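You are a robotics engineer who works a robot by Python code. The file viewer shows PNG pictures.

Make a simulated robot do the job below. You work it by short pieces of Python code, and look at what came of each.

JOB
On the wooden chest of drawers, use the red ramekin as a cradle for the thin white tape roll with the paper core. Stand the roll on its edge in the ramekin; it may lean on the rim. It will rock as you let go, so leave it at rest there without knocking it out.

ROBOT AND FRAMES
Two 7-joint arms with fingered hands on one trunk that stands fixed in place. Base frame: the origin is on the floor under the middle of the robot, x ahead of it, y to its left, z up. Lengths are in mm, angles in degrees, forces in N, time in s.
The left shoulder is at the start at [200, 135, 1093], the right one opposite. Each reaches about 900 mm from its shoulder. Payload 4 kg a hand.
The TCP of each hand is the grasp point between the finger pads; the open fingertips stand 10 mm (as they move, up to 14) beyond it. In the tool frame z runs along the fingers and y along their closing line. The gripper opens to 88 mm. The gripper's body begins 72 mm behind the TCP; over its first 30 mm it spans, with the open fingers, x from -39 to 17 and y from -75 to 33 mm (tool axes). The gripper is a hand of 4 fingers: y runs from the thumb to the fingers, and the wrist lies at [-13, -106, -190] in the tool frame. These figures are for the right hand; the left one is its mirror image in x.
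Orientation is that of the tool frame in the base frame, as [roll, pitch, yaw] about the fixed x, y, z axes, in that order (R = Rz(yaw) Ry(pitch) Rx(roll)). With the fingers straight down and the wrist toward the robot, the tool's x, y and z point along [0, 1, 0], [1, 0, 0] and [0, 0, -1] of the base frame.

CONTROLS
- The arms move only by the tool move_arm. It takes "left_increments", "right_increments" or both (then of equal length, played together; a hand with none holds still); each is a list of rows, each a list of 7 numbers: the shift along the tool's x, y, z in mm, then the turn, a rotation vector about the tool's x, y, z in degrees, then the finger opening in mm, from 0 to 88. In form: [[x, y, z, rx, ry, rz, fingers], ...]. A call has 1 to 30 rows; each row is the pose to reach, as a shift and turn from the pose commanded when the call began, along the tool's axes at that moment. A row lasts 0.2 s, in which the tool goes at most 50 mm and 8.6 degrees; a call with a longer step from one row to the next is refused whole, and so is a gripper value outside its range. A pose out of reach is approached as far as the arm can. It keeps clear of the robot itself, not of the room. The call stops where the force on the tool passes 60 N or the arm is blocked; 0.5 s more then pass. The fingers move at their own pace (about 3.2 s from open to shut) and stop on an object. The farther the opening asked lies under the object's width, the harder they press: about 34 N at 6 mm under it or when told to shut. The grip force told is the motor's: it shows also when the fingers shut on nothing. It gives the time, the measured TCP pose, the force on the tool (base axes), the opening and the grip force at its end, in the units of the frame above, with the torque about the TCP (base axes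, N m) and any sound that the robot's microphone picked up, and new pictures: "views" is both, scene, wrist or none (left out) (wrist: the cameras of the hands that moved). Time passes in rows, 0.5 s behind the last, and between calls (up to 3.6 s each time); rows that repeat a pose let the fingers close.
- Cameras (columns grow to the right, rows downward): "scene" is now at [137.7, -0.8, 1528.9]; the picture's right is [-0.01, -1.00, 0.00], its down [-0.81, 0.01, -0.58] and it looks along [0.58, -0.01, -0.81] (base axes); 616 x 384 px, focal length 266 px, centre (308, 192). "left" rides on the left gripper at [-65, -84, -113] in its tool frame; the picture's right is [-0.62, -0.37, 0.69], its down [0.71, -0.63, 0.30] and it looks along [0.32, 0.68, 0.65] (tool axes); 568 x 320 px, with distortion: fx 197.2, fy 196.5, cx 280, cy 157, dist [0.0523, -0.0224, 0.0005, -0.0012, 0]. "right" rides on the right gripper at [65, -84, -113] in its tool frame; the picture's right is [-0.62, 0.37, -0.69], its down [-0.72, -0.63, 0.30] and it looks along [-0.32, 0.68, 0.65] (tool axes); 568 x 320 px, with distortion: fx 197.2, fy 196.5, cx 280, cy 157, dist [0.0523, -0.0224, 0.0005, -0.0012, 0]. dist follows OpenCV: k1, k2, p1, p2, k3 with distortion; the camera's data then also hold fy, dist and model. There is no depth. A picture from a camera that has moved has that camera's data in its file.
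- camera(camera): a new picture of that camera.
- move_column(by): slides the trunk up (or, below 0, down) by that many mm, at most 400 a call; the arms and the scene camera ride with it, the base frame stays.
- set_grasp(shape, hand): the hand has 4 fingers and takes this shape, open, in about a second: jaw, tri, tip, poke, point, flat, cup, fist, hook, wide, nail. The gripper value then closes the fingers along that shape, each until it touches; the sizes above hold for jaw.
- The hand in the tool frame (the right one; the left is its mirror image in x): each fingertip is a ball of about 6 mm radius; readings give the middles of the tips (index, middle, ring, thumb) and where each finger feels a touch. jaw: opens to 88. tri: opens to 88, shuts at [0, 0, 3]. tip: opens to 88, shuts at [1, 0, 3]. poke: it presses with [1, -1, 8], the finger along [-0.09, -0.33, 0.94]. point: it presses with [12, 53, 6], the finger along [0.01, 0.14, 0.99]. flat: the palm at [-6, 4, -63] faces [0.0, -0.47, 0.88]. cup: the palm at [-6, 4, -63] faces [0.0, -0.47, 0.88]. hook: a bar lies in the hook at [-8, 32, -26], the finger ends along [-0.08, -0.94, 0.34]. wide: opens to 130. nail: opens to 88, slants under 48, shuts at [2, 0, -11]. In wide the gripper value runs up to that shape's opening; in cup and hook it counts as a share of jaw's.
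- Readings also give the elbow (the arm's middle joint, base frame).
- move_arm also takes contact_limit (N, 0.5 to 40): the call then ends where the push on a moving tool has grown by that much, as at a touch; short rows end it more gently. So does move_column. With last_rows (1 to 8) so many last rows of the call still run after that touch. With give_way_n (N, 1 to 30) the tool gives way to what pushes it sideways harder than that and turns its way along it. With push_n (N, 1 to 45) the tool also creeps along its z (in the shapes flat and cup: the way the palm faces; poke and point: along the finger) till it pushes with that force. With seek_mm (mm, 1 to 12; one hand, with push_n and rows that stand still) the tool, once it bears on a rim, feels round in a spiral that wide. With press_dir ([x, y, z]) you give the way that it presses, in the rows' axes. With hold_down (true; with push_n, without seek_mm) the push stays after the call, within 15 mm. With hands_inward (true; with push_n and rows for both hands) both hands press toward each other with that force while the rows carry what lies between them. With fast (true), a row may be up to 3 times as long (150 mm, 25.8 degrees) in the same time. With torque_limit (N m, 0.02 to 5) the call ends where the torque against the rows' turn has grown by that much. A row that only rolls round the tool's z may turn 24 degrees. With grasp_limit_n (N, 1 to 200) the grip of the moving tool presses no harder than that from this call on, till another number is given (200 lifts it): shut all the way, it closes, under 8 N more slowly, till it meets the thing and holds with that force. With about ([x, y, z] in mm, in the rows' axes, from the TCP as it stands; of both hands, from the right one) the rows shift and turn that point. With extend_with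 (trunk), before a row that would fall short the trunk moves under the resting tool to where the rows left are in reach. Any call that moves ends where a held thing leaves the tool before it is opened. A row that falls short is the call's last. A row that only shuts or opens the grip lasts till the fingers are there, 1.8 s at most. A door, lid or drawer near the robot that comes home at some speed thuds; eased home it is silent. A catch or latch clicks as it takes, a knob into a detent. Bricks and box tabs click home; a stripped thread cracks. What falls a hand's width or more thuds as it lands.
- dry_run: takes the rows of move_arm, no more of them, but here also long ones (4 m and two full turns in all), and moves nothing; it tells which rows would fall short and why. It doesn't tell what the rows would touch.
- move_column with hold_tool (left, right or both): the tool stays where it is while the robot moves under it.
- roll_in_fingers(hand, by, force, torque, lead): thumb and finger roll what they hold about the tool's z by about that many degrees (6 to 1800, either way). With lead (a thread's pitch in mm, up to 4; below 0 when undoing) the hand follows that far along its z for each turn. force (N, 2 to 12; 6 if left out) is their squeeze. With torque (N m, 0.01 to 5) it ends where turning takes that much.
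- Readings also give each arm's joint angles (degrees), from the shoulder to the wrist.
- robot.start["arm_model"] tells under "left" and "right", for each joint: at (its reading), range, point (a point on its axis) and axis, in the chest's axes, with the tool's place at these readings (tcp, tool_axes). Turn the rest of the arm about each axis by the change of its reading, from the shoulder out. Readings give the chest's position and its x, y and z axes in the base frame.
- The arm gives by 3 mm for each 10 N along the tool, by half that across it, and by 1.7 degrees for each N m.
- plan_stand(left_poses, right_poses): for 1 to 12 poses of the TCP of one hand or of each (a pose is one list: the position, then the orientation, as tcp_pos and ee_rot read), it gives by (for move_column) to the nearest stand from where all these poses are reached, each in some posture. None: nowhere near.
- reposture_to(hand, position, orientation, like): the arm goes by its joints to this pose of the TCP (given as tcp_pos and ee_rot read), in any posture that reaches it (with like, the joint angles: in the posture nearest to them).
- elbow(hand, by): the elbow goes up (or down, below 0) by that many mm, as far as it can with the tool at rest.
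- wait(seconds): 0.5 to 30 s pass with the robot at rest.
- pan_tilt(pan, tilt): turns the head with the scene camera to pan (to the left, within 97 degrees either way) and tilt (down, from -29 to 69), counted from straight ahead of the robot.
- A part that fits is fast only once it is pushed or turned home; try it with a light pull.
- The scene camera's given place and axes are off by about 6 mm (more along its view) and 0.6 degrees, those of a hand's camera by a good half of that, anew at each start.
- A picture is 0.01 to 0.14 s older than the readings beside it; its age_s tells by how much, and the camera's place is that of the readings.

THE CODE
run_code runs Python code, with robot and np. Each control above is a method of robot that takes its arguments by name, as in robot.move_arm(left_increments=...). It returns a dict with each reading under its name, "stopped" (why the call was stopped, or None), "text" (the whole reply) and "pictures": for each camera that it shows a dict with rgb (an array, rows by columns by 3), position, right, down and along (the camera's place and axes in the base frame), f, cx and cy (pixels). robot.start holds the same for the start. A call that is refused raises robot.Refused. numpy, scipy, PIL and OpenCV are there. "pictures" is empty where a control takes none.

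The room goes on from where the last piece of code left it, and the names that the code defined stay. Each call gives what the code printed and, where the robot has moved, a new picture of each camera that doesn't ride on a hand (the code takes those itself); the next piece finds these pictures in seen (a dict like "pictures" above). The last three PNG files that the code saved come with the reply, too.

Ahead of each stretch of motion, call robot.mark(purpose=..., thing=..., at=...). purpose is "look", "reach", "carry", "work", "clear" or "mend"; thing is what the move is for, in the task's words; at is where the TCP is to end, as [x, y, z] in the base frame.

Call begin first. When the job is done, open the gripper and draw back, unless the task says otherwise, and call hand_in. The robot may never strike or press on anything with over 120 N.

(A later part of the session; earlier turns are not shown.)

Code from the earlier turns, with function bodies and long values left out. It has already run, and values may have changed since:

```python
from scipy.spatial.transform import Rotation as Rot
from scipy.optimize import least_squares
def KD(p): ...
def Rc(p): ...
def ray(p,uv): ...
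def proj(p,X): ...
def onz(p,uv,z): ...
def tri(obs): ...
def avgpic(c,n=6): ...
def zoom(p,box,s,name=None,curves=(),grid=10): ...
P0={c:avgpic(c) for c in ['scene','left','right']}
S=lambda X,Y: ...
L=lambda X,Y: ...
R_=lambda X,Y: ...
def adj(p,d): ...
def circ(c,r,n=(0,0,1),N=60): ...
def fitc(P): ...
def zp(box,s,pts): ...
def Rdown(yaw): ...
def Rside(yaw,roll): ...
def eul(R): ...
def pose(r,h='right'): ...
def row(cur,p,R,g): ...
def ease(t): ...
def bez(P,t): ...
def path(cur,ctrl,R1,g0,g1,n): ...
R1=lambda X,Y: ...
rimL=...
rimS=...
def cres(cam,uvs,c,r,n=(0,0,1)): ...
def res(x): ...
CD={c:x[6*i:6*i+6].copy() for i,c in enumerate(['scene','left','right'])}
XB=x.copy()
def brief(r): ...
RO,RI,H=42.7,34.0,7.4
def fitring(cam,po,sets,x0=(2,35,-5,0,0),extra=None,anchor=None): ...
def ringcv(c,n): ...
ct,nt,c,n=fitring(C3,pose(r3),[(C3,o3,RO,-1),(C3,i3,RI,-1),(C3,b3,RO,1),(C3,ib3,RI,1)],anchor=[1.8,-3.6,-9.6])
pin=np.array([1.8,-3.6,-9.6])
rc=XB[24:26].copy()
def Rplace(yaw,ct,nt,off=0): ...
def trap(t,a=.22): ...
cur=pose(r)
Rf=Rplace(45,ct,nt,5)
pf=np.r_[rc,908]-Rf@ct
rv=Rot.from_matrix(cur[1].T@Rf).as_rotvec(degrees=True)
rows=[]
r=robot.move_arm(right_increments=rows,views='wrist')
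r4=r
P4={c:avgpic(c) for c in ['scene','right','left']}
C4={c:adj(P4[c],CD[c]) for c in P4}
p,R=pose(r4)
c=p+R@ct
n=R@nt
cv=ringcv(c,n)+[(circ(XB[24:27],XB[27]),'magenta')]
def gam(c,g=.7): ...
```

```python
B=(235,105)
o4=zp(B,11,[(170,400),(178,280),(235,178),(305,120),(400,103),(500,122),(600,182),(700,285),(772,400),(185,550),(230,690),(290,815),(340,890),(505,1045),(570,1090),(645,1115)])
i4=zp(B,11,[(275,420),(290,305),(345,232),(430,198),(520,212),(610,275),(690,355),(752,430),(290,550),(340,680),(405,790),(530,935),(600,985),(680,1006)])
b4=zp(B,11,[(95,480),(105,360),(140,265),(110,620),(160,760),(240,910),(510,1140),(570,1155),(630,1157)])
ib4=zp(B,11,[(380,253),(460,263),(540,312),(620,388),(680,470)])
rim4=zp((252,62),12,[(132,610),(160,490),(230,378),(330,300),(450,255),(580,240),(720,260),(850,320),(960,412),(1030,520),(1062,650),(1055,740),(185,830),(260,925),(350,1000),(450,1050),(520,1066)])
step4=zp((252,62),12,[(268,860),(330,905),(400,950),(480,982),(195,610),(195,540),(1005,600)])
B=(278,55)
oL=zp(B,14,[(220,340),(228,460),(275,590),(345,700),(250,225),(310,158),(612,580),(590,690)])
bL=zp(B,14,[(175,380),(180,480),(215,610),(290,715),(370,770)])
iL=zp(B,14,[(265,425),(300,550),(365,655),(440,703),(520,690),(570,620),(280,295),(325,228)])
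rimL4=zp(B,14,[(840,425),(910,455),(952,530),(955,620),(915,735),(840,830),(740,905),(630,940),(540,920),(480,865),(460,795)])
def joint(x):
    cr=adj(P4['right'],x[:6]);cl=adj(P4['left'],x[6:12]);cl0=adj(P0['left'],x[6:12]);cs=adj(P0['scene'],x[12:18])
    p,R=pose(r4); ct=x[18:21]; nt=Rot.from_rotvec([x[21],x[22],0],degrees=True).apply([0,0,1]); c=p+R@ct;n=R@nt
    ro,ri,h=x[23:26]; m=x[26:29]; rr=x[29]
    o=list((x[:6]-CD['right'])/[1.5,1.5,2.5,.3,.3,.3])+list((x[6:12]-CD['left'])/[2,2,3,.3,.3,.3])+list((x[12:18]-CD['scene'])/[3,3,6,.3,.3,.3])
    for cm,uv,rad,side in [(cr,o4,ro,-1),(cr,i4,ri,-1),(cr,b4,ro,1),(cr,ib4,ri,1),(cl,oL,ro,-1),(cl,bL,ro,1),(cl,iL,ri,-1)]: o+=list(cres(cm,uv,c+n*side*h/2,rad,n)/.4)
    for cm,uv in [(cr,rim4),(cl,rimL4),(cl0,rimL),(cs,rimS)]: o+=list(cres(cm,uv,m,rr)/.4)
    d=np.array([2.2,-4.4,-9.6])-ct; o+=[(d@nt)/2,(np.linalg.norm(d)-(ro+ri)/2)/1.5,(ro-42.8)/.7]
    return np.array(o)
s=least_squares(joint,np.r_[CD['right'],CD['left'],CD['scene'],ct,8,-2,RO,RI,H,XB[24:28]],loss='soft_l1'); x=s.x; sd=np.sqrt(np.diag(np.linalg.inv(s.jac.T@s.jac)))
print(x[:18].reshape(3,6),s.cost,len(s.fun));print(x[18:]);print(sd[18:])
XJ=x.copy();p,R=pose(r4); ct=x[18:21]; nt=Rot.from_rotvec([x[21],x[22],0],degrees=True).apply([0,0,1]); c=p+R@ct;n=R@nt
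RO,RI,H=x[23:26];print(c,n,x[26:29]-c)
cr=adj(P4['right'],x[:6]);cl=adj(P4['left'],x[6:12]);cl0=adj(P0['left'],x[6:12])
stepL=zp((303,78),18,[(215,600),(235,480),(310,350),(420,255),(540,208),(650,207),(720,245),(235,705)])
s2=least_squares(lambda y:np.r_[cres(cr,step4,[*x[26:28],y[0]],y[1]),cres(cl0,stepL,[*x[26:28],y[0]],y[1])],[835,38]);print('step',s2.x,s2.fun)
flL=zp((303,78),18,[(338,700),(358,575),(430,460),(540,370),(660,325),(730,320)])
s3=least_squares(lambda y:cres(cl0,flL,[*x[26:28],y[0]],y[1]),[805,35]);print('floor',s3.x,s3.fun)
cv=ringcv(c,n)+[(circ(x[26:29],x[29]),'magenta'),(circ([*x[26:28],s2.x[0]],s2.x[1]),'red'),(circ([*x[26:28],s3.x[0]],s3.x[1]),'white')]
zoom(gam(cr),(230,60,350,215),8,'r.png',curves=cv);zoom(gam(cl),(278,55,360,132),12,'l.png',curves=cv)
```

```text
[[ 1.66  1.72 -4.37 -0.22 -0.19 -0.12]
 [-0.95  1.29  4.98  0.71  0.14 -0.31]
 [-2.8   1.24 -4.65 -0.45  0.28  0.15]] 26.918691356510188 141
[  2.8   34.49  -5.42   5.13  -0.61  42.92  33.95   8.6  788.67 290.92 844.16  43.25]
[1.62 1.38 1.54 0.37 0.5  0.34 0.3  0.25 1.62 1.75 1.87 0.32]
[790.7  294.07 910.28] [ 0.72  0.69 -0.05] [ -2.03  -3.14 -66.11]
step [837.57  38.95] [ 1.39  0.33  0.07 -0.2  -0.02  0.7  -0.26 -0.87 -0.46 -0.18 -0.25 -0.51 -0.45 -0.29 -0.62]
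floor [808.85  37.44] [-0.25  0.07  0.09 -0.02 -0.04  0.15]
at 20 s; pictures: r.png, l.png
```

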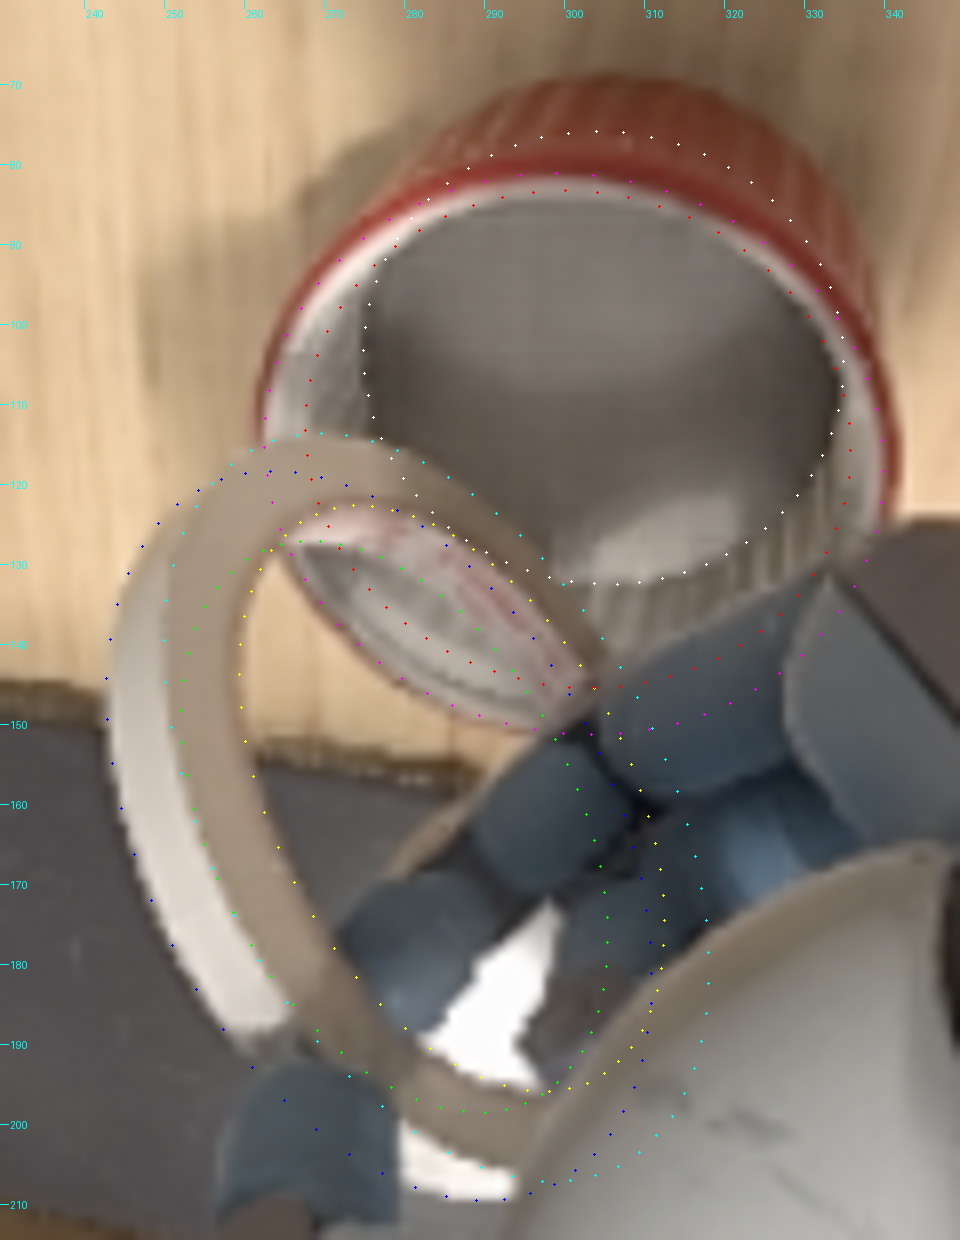

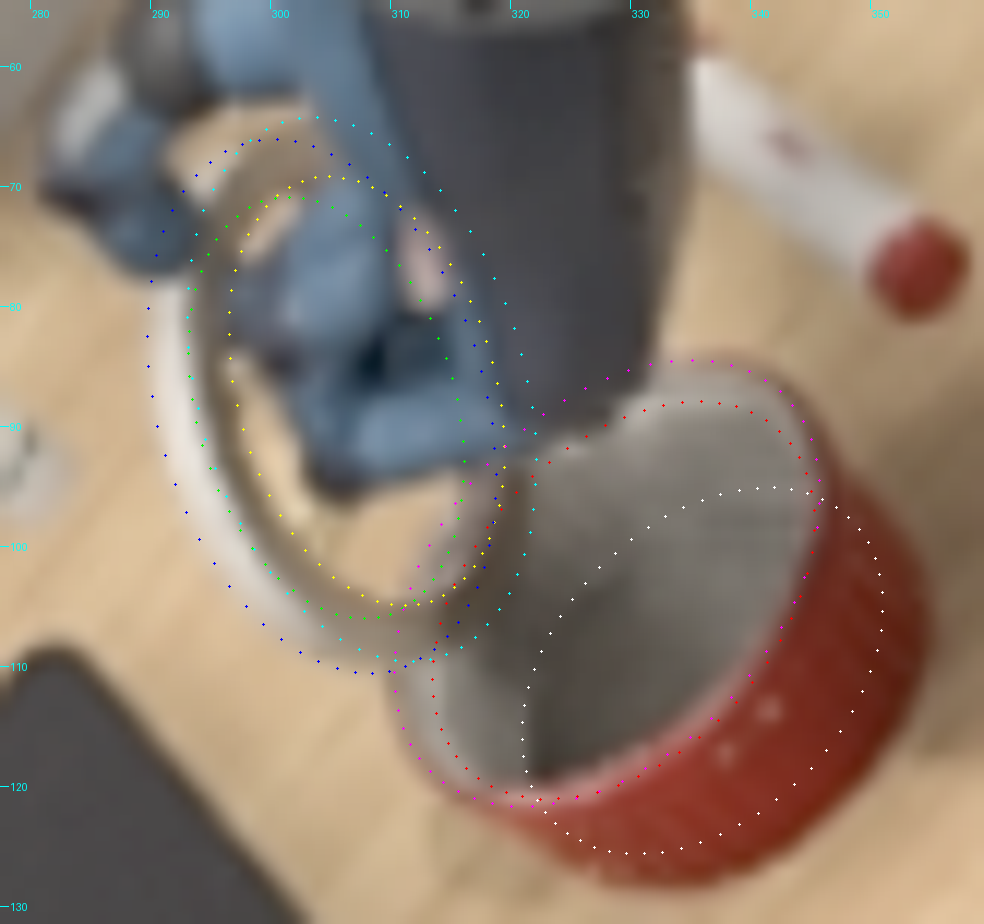

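```python
CD={'right':XJ[:6],'left':XJ[6:12],'scene':XJ[12:18]}; rc=XJ[26:28].copy()
cur=pose(r); n=cur[1]@nt; nh=np.r_[n[:2],0];nh/=np.linalg.norm(nh)
Rf=Rot.from_rotvec(np.cross(n,nh)).as_matrix()@cur[1]
pf=np.r_[rc,867]-Rf@ct
robot.mark(purpose='carry',thing='thin white tape roll',at=[float(pf[0]),float(pf[1]),float(pf[2]-11)])
r=robot.move_arm(right_increments=path(cur,[pf+[0,0,25],pf],Rf,0,0,8),contact_limit=3,views='wrist'); brief(r)
def look():
    P={c:avgpic(c) for c in ['right','left']}; C={c:adj(P[c],CD[c]) for c in P}
    p,R=pose(r); c=p+R@ct; n=R@nt; print('ring pred',c,n)
    cv=ringcv(c,n)+[(circ(XJ[26:29],XJ[29]),'magenta'),(circ([*rc,837.3],38.7),'red')]
    zoom(gam(C['right']),(215,70,345,220),8,'r.png',curves=cv);zoom(gam(C['left']),(285,62,360,132),14,'l.png',curves=cv)
    return P,C
P5,C5=look(); r5=r
```

```text
{'stopped': None, 'time_s': 22.6, 'right_tcp_pos': [794.0, 295.7, 901.8], 'right_ee_rot': [-95.3, 3.5, -46.9], 'right_force': [1.2, 0.1, 0.4], 'right_wrist_torque': [-0.03, 0.0, -0.01], 'right_gripper_width': 5.1, 'right_finger_force': 4.6, 'right_shape': 'nail', 'right_fingertips': [[3.0, 5.2, -10.7], [-6.4, -2.8, -46.6], [-21.3, -4.4, -53.3], [2.6, -14.6, -11.6]], 'right_touch': [[1.2, 1.0, -7.8], None, None, [0.9, -9.0, -10.2]], 'right_joint angles': [-42.3, 58.7, -12.7, 83.3, 123.8, 18.3, 60.6], 'right_elbow': [444.5, 80.5, 1248.4], "right joints allow a turn about the tool's z of": [250.0, -30.0], 'chest position': [201.6, 0.7, 1093.0]}
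ring pred [788.23 289.3  867.85] [ 0.72  0.69 -0.  ]
at 23 s; pictures: scene, r.png, l.png
```

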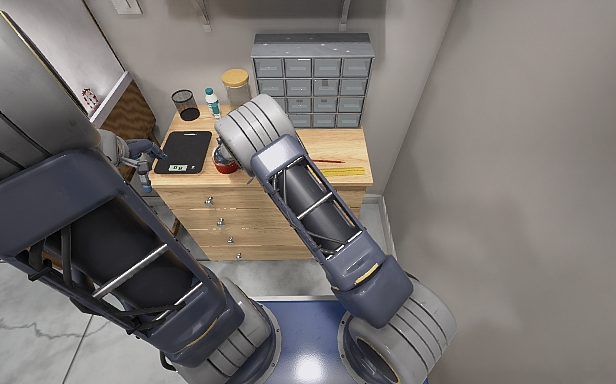

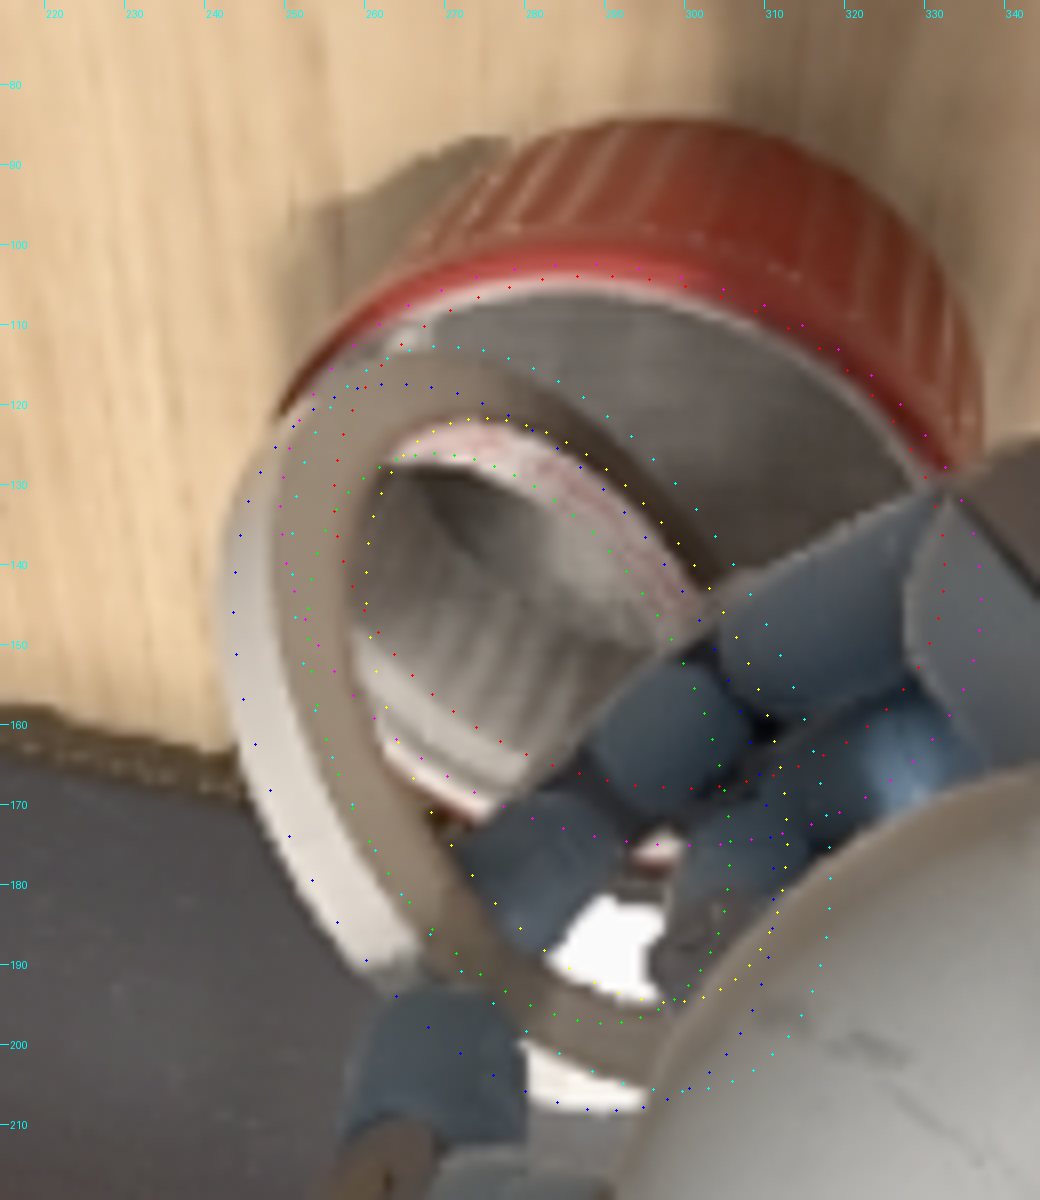

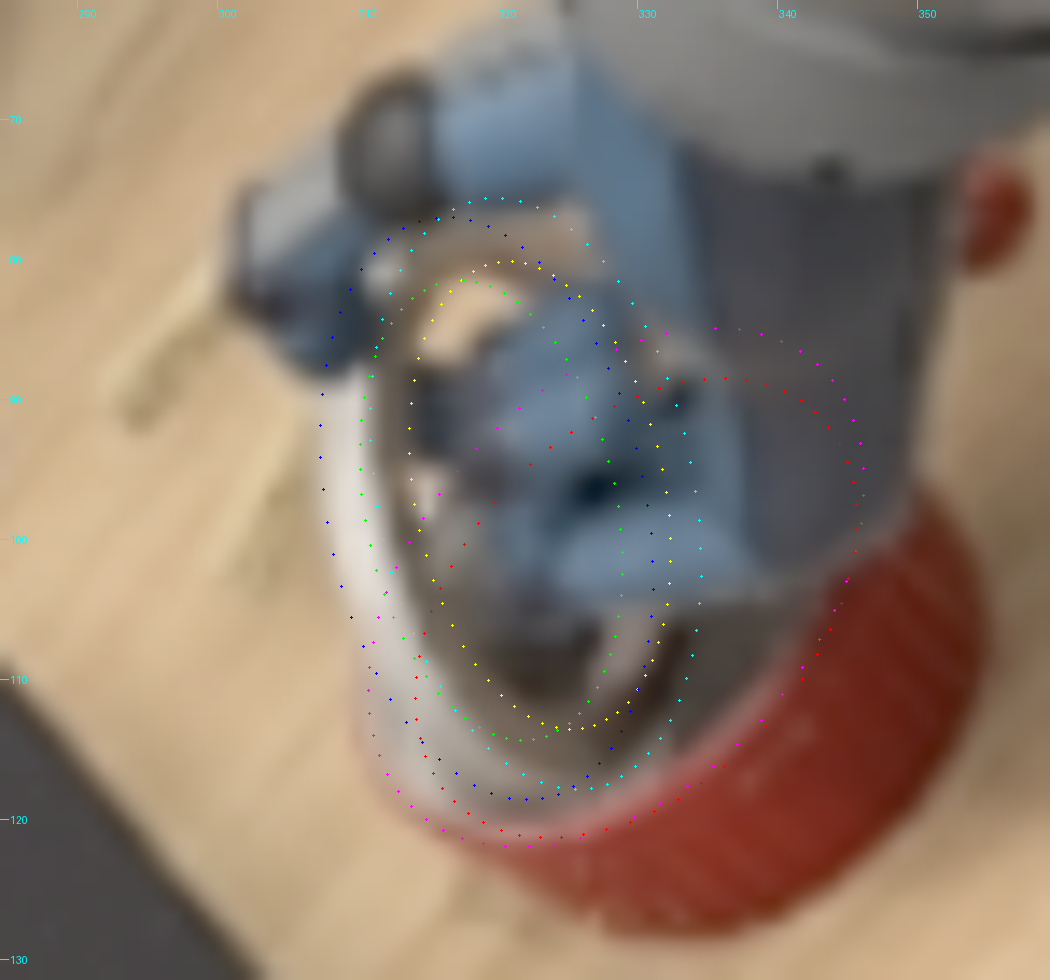

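```python
q=robot.camera(camera='right'); print(q['text'][:600])
def campose(P):
    M0=Rc(P0['right']); p0,R0=pose(robot.start)
    R=Rc(P).T@M0@R0; return P['position']+R@(R0.T@(p0-P0['right']['position'])),R
for P,rr in [(P4,r4),(P5,r5)]:
    a=campose(P['right']); print(a[0],eul(a[1]),rr['right_tcp_pos'],rr['right_ee_rot'])
zoom(gam(C5['right']),(235,95,340,215),11,'r.png',grid=5)
zoom(gam(C5['left']),(295,70,360,132),16,'l.png',grid=5)
```

```text
taken
[796.84 302.1  941.57] [-97.98   3.42 -47.26] [797.5, 301.6, 943.8] [-97.9, 3.3, -47.0]
[793.6  296.57 900.65] [-95.35   3.66 -46.9 ] [794.0, 295.7, 901.8] [-95.3, 3.5, -46.9]
at 23 s; pictures: r.png, l.png
```

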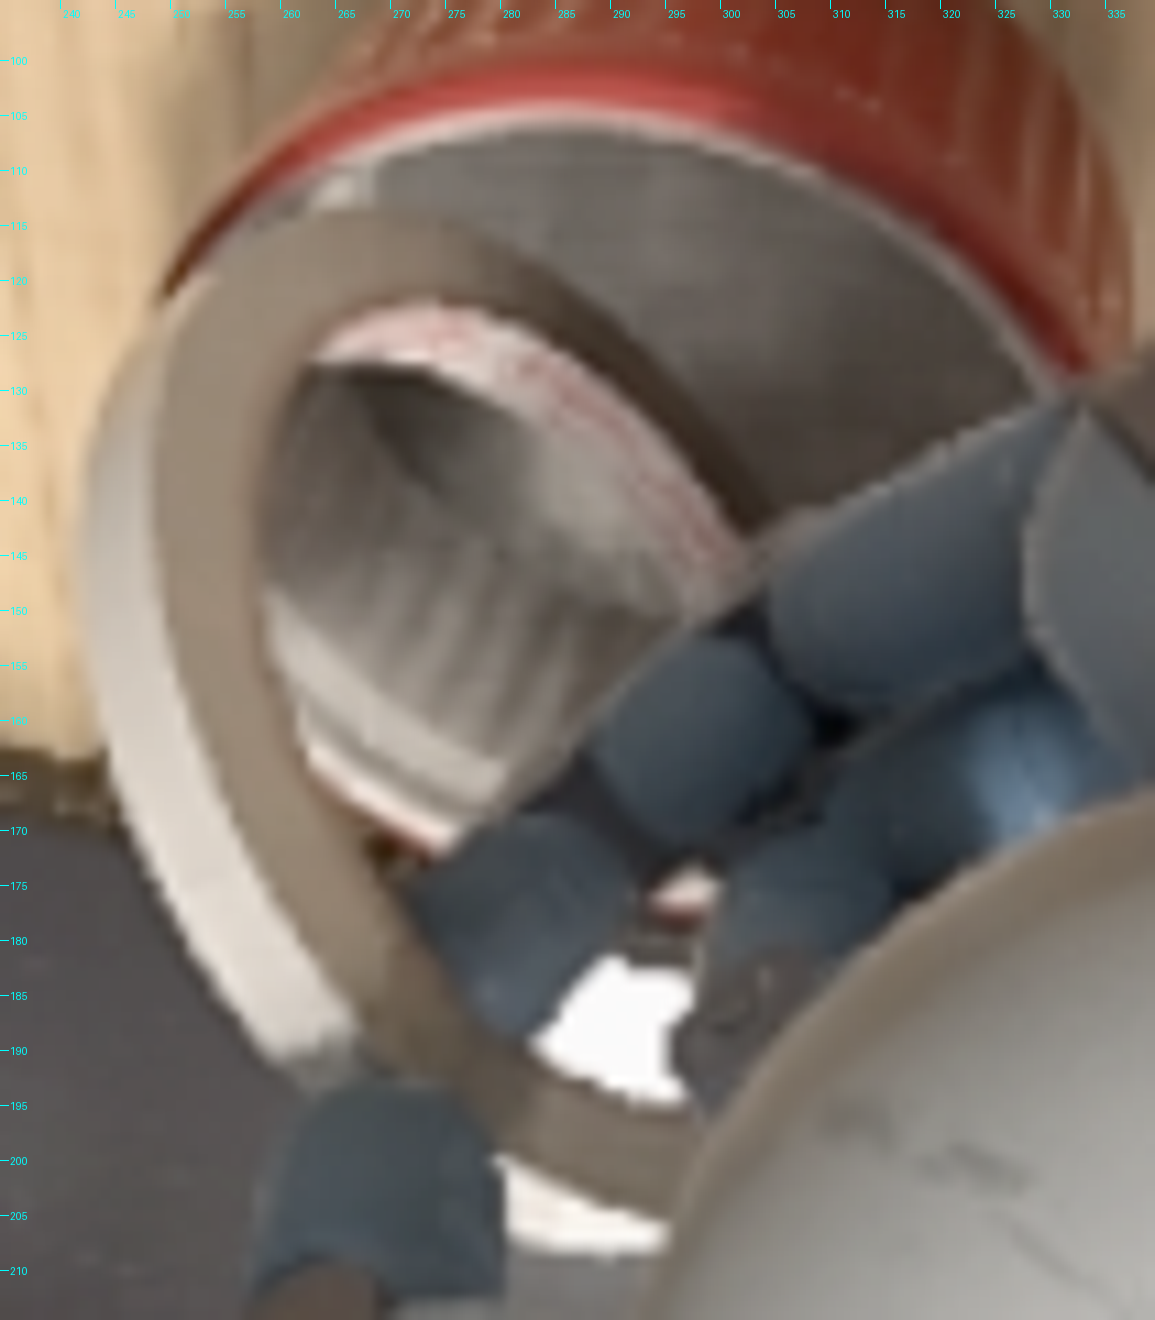

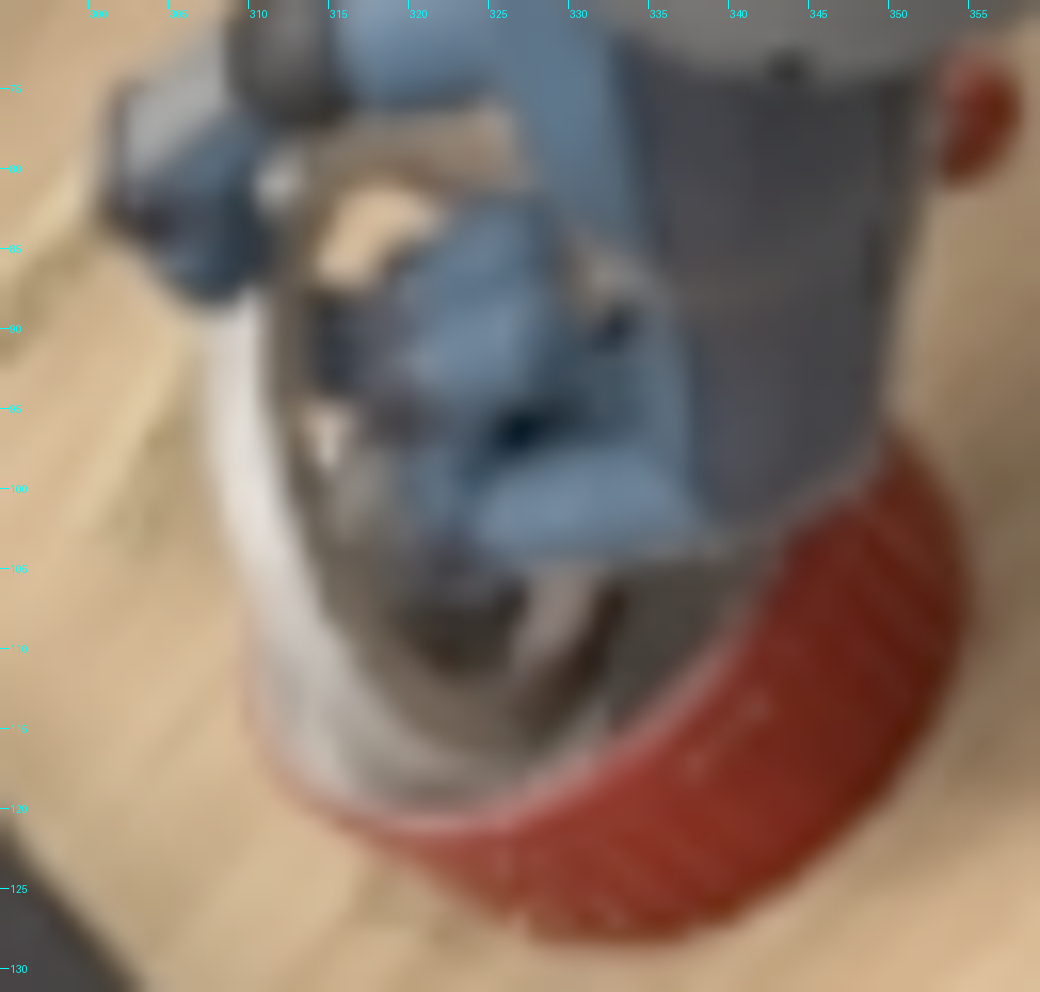

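```python
B=(235,95)
o5=zp(B,11,[(153,480),(165,370),(215,280),(290,220),(380,208),(480,232),(580,295),(690,395),(768,505),(165,620),(205,760),(275,905),(355,1025),(520,1163),(590,1200),(660,1222)])
i5=zp(B,11,[(257,520),(272,415),(325,335),(420,302),(510,322),(600,382),(680,465),(742,540),(268,630),(310,765),(400,895),(545,1050),(610,1090),(680,1103)])
b5=zp(B,11,[(78,560),(90,450),(130,355),(90,680),(135,840),(200,965),(265,1050),(520,1243),(590,1256),(650,1254)])
ib5=zp(B,11,[(350,361),(440,371),(520,412),(600,485)])
rim5=zp(B,11,[(175,298),(240,225),(330,160),(440,117),(560,102),(680,115),(800,158),(910,225),(1000,310),(1050,378),(315,768),(375,812),(440,843),(680,906)])
step5=zp(B,11,[(290,610),(350,675),(420,730),(495,765)])
B=(295,70)
oL5=zp(B,16,[(260,320),(268,420),(298,540),(345,650),(410,732),(490,768),(570,742),(612,660),(625,590)])
bL5=zp(B,16,[(200,340),(205,450),(235,570)])
iL5=zp(B,16,[(315,275),(340,205),(385,183),(305,420),(335,530),(400,640),(460,682),(575,650),(597,590)])
rimL5=zp(B,16,[(275,740),(340,808),(440,832),(550,800),(650,735),(725,660)])
def joint2(x):
    cr=adj(P4['right'],x[:6]);cl=adj(P4['left'],x[6:12]);cl0=adj(P0['left'],x[6:12]);cs=adj(P0['scene'],x[12:18])
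    cr5=adj(P5['right'],x[:6]+x[35:41]);cl5=adj(P5['left'],x[6:12])
    o=list(joint(x[:30]))+list(x[35:41]/[1,1,1,.2,.2,.2])
    c=x[30:33]; a,e=np.radians(x[33:35]); n=np.array([np.cos(a)*np.cos(e),np.sin(a)*np.cos(e),np.sin(e)]); ro,ri,h=x[23:26]; m=x[26:29]; rr=x[29]
    for cm,uv,rad,side in [(cr5,o5,ro,-1),(cr5,i5,ri,-1),(cr5,b5,ro,1),(cr5,ib5,ri,1),(cl5,oL5,ro,-1),(cl5,bL5,ro,1),(cl5,iL5,ri,-1)]: o+=list(cres(cm,uv,c+n*side*h/2,rad,n)/.4)
    for cm,uv in [(cr5,rim5),(cl5,rimL5)]: o+=list(cres(cm,uv,m,rr)/.4)
    return np.array(o)
s=least_squares(joint2,np.r_[XJ,788,290,867,44,0,np.zeros(6)],loss='soft_l1'); x=s.x; Cv=np.linalg.inv(s.jac.T@s.jac); sd=np.sqrt(np.diag(Cv))
print(x[:18].reshape(3,6),s.cost,len(s.fun));print(x[18:]);print(sd[18:])
a=np.radians(x[33]); nh=np.array([np.cos(a),np.sin(a),0]); lh=np.array([-nh[1],nh[0],0]); d=x[26:29]-x[30:33]
print('ramekin - ring',d,'along n',d@nh,'left',d@lh); XK=x.copy()
```

```text
[[ 1.66  2.04 -4.53 -0.34 -0.2  -0.17]
 [-0.82  0.87  3.72  0.77  0.14 -0.38]
 [-2.84  0.79 -4.09 -0.44  0.27  0.13]] 55.9580071656547 232
[  2.83  34.37  -5.77   5.19  -0.85  42.99  34.     8.57 788.57 290.54 844.56  43.19 788.45 288.42 867.48  44.33  -0.33   0.45   0.23  -0.52  -0.42
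  -0.36  -0.09]
[1.52 1.26 1.42 0.34 0.47 0.32 0.27 0.18 1.56 1.56 1.74 0.32 1.53 1.55 1.59 0.5  0.39 0.93 0.87 0.72 0.26 0.29 0.22]
ramekin - ring [  0.11   2.12 -22.92] along n 1.5612830055898748 left 1.4373946643091646
at 23 s; pictures: none, as the robot has not moved
```

```python
cur=campose(P5['right'])
zs=[2,4,6,7,8,9,10,11,12,13,14,15]
rows=[row(cur,cur[0]+[0.1,2.0*min(1,z/4),-z],cur[1],0) for z in zs]
r=robot.move_arm(right_increments=rows,contact_limit=1.5,views='wrist'); brief(r)
ct=cur[1].T@(XK[30:33]-cur[0]); nt=cur[1].T@nh
def look():
    P={c:avgpic(c) for c in ['right','left']}; C={c:adj(P[c],CD[c]) for c in P}
    p,R=campose(P['right']); c=p+R@ct; n=R@nt; print('tcp',p,'ring pred',c,n)
    cv=ringcv(c,n)+[(circ(XK[26:29],XK[29]),'magenta'),(circ([*rc,837.3],38.7),'red')]
    zoom(gam(C['right']),(215,70,345,220),8,'r.png',curves=cv);zoom(gam(C['left']),(290,62,365,135),14,'l.png',curves=cv)
    return P,C
CD={'right':XK[:6]+XK[35:41],'left':XK[6:12],'scene':XK[12:18]}; rc=XK[26:28].copy()
P6,C6=look(); r6=r
```

```text
{'stopped': "stopped in row 4 (right hand): the force on the tool changed by as much as was asked; the commanded pose now lies on the row's line, as far along as the tool got", 'time_s': 24.0, 'right_tcp_pos': [793.8, 297.6, 896.0], 'right_ee_rot': [-95.3, 3.5, -46.9], 'right_force': [0.1, -0.9, 0.3], 'right_wrist_torque': [0.02, 0.0, 0.03], 'right_gripper_width': 5.3, 'right_finger_force': 4.2, 'right_shape': 'nail', 'right_fingertips': [[3.0, 5.2, -10.7], [-6.4, -2.8, -46.6], [-21.3, -4.4, -53.3], [1.8, -13.9, -11.2]], 'right_touch': [[2.1, 1.0, -9.7], None, None, [1.7, -8.8, -9.4]], 'right_joint angles': [-42.6, 59.6, -13.0, 82.8, 124.6, 18.4, 60.2], 'right_elbow': [449.4, 80.2, 1243.3], "right joints allow a turn about the tool's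 z of": [250.0, -30.0], 'chest position': [201.5, 0.7, 1093.0], 'stopped in row 4 (right hand)': "the force on the tool changed by as much as was asked; the commanded pose now lies on the row's line, as far along as the tool got"}
tcp [793.55 297.96 894.14] ring pred [788.38 289.77 860.99] [ 0.72  0.7  -0.  ]
at 24 s; pictures: scene, r.png, l.png
```

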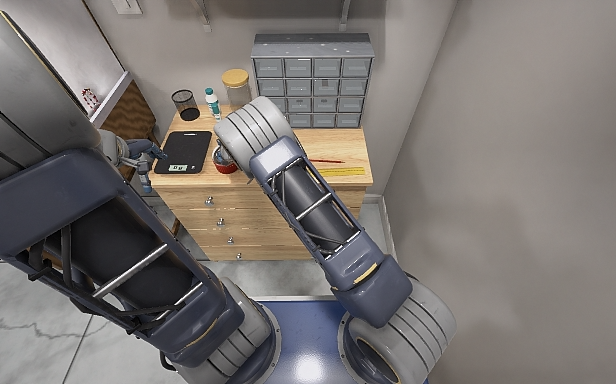

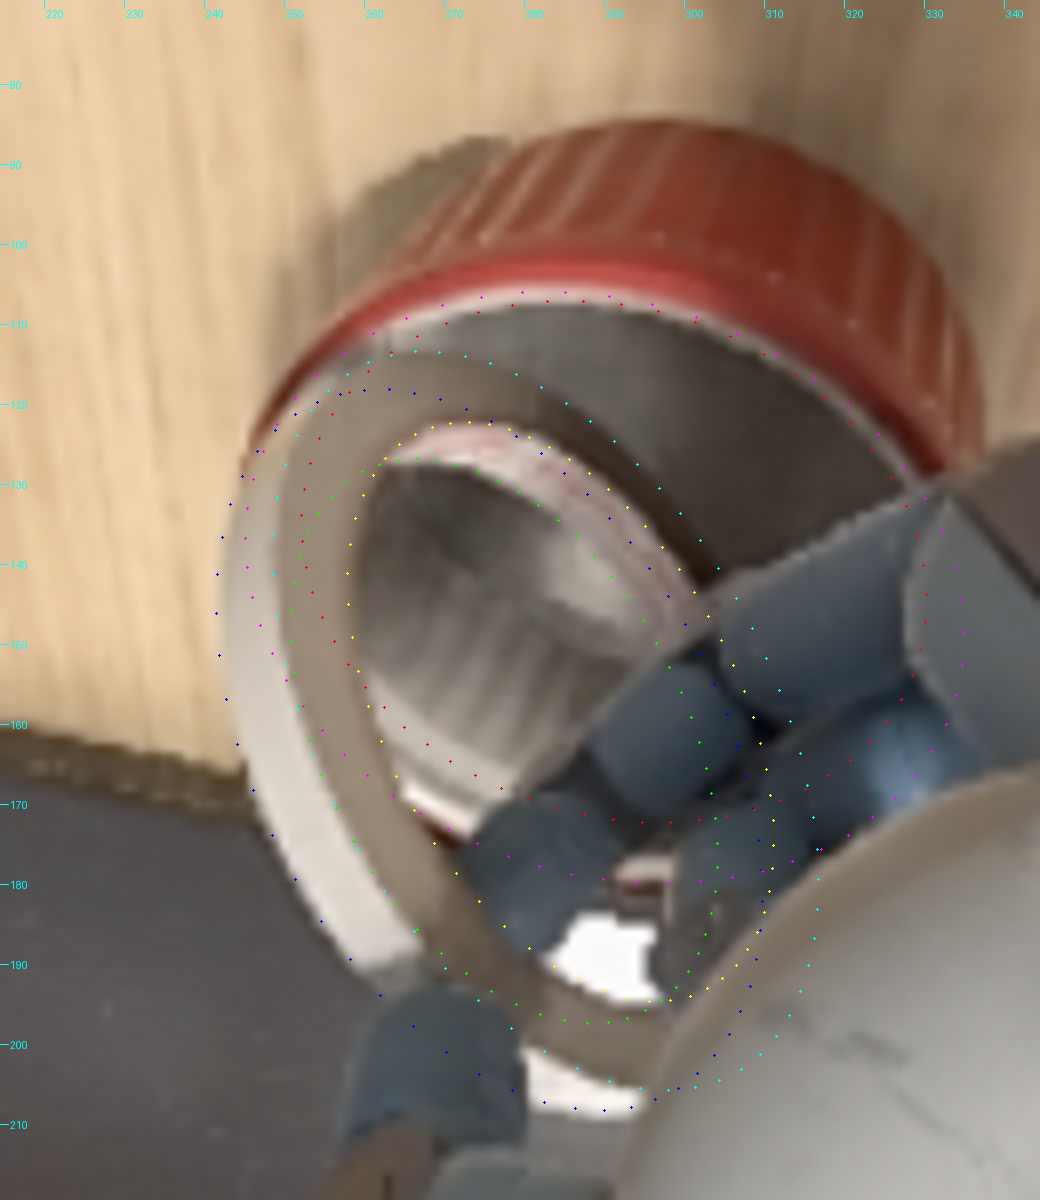

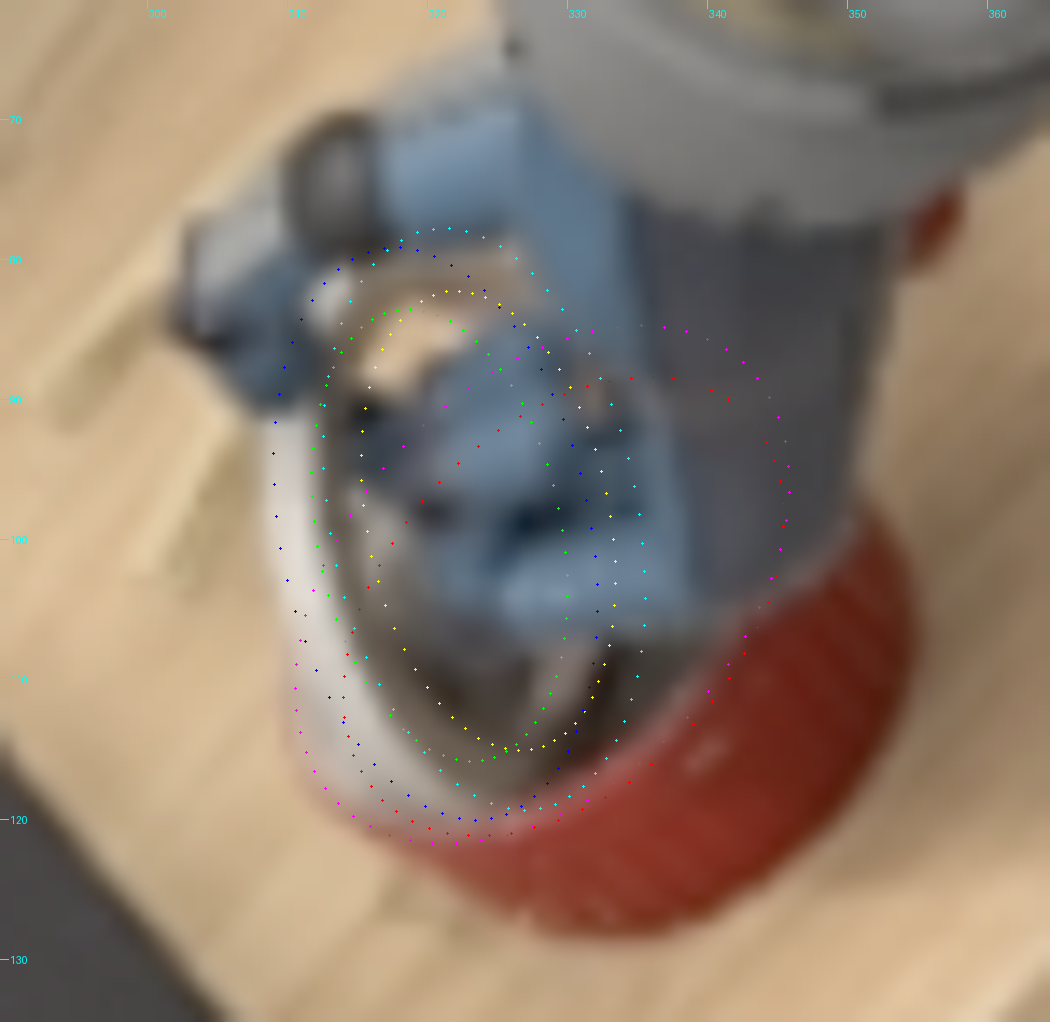

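```python
cur=campose(P6['right'])
rows=[row(cur,cur[0]+[0,0.5*min(1,z/2),-z],cur[1],0) for z in np.arange(1,9)*0.75]
r=robot.move_arm(right_increments=rows,contact_limit=2.2,views='wrist'); brief(r)
P7,C7=look(); r7=r
```

```text
{'stopped': "stopped in row 4 (right hand): the force on the tool changed by as much as was asked; the commanded pose now lies on the row's line, as far along as the tool got", 'time_s': 25.4, 'right_tcp_pos': [794.5, 298.2, 894.5], 'right_ee_rot': [-95.5, 3.5, -47.0], 'right_force': [-0.4, 0.7, 1.2], 'right_wrist_torque': [0.02, 0.01, 0.01], 'right_gripper_width': 4.4, 'right_finger_force': 4.9, 'right_shape': 'nail', 'right_fingertips': [[3.8, 4.8, -11.0], [-7.2, -3.2, -48.5], [-20.9, -4.2, -54.2], [1.8, -13.9, -11.2]], 'right_touch': [[2.4, -0.1, -9.9], None, None, [1.7, -10.1, -10.3]], 'right_joint angles': [-42.6, 59.7, -12.9, 82.6, 124.5, 18.3, 60.3], 'right_elbow': [449.9, 81.0, 1243.1], "right joints allow a turn about the tool's z of": [250.0, -30.0], 'chest position': [201.5, 0.7, 1093.0], 'stopped in row 4 (right hand)': "the force on the tool changed by as much as was asked; the commanded pose now lies on the row's line, as far along as the tool got"}
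tcp [793.67 299.42 893.88] ring pred [788.53 291.2  860.73] [ 0.72  0.7  -0.  ]
at 25 s; pictures: scene, r.png, l.png
```

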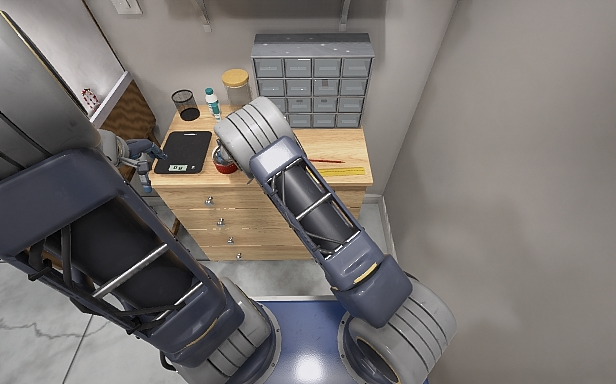

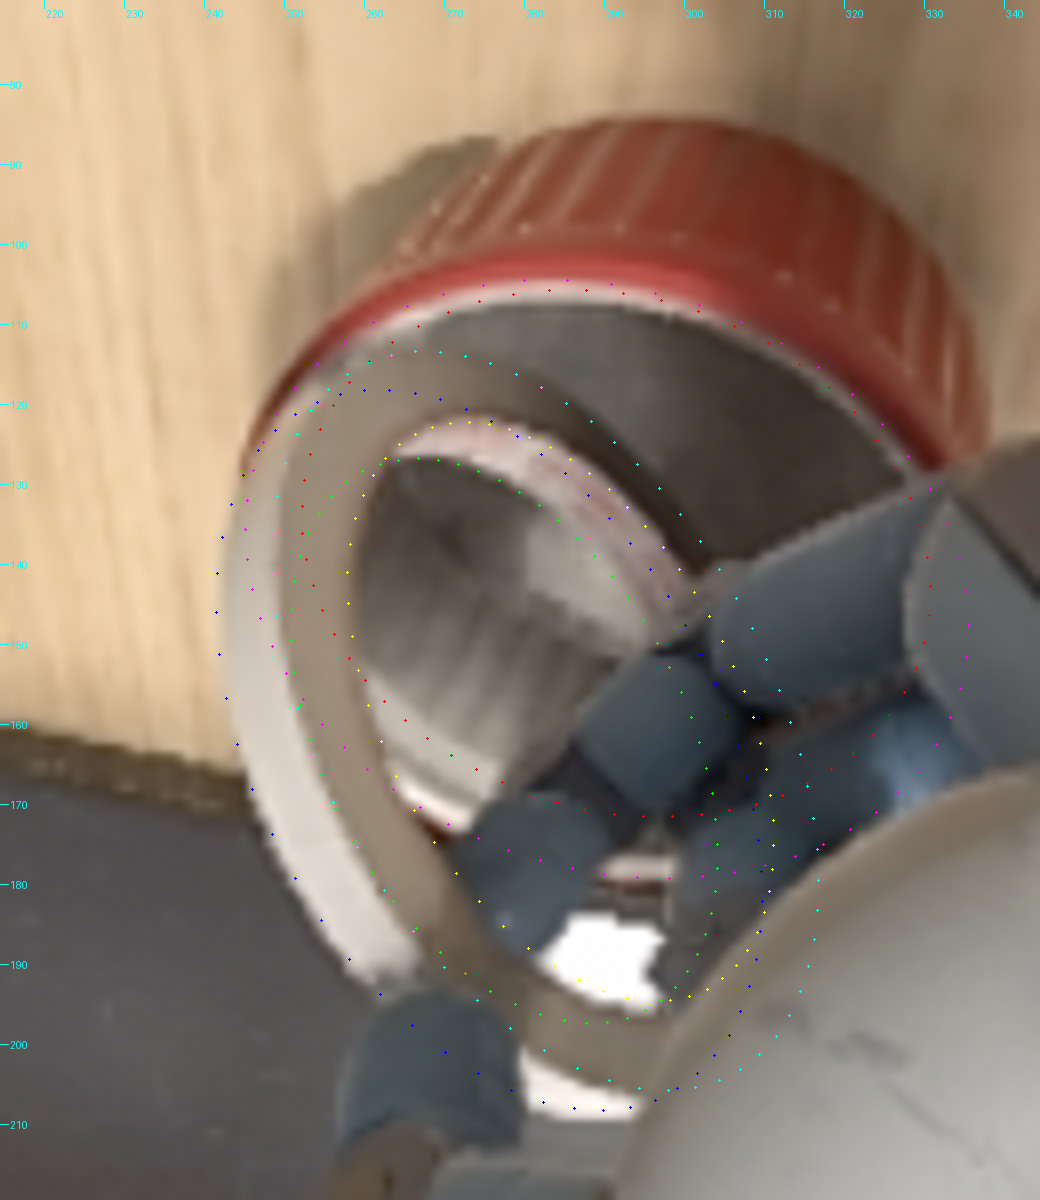

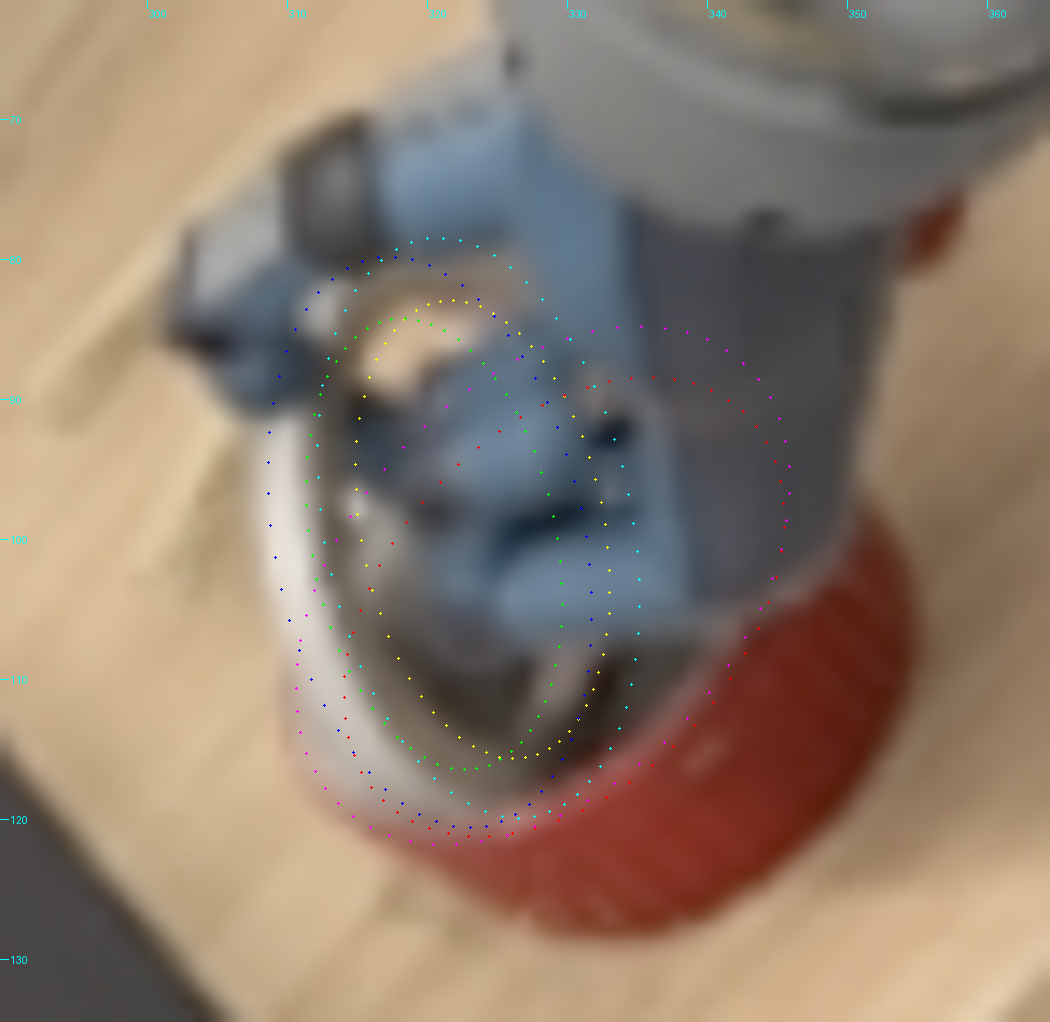

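```python
cur=campose(P7['right'])
pe=cur[0]-nh*150+[0,0,90]
robot.mark(purpose='clear',thing='thin white tape roll',at=[float(v) for v in pe])
r=robot.move_arm(right_increments=[[0,0,0,0,0,0,g] for g in (7,10,13,16,20,24,27)],views='wrist'); brief(r)
P8,C8=look(); r8=r
```

```text
{'stopped': None, 'time_s': 27.2, 'right_tcp_pos': [794.4, 298.6, 894.8], 'right_ee_rot': [-95.5, 3.5, -46.9], 'right_force': [0.0, 0.5, 0.0], 'right_mean force': [-0.09, 0.22, 0.5], 'right_wrist_torque': [0.03, -0.02, 0.0], 'right_gripper_width': 27.2, 'right_finger_force': 0.1, 'right_shape': 'nail', 'right_fingertips': [[1.9, 19.5, -10.5], [-6.4, -2.6, -40.2], [-20.6, -6.9, -47.7], [0.8, -20.5, -11.6]], 'right_joint angles': [-42.5, 59.8, -12.8, 82.3, 124.3, 18.2, 60.4], 'right_elbow': [449.8, 81.6, 1242.2], "right joints allow a turn about the tool's z of": [250.0, -30.0], 'chest position': [201.6, 0.7, 1093.0]}
tcp [793.51 300.22 893.34] ring pred [788.29 292.02 860.2 ] [ 0.72  0.7  -0.  ]
at 27 s; pictures: scene, r.png, l.png
```

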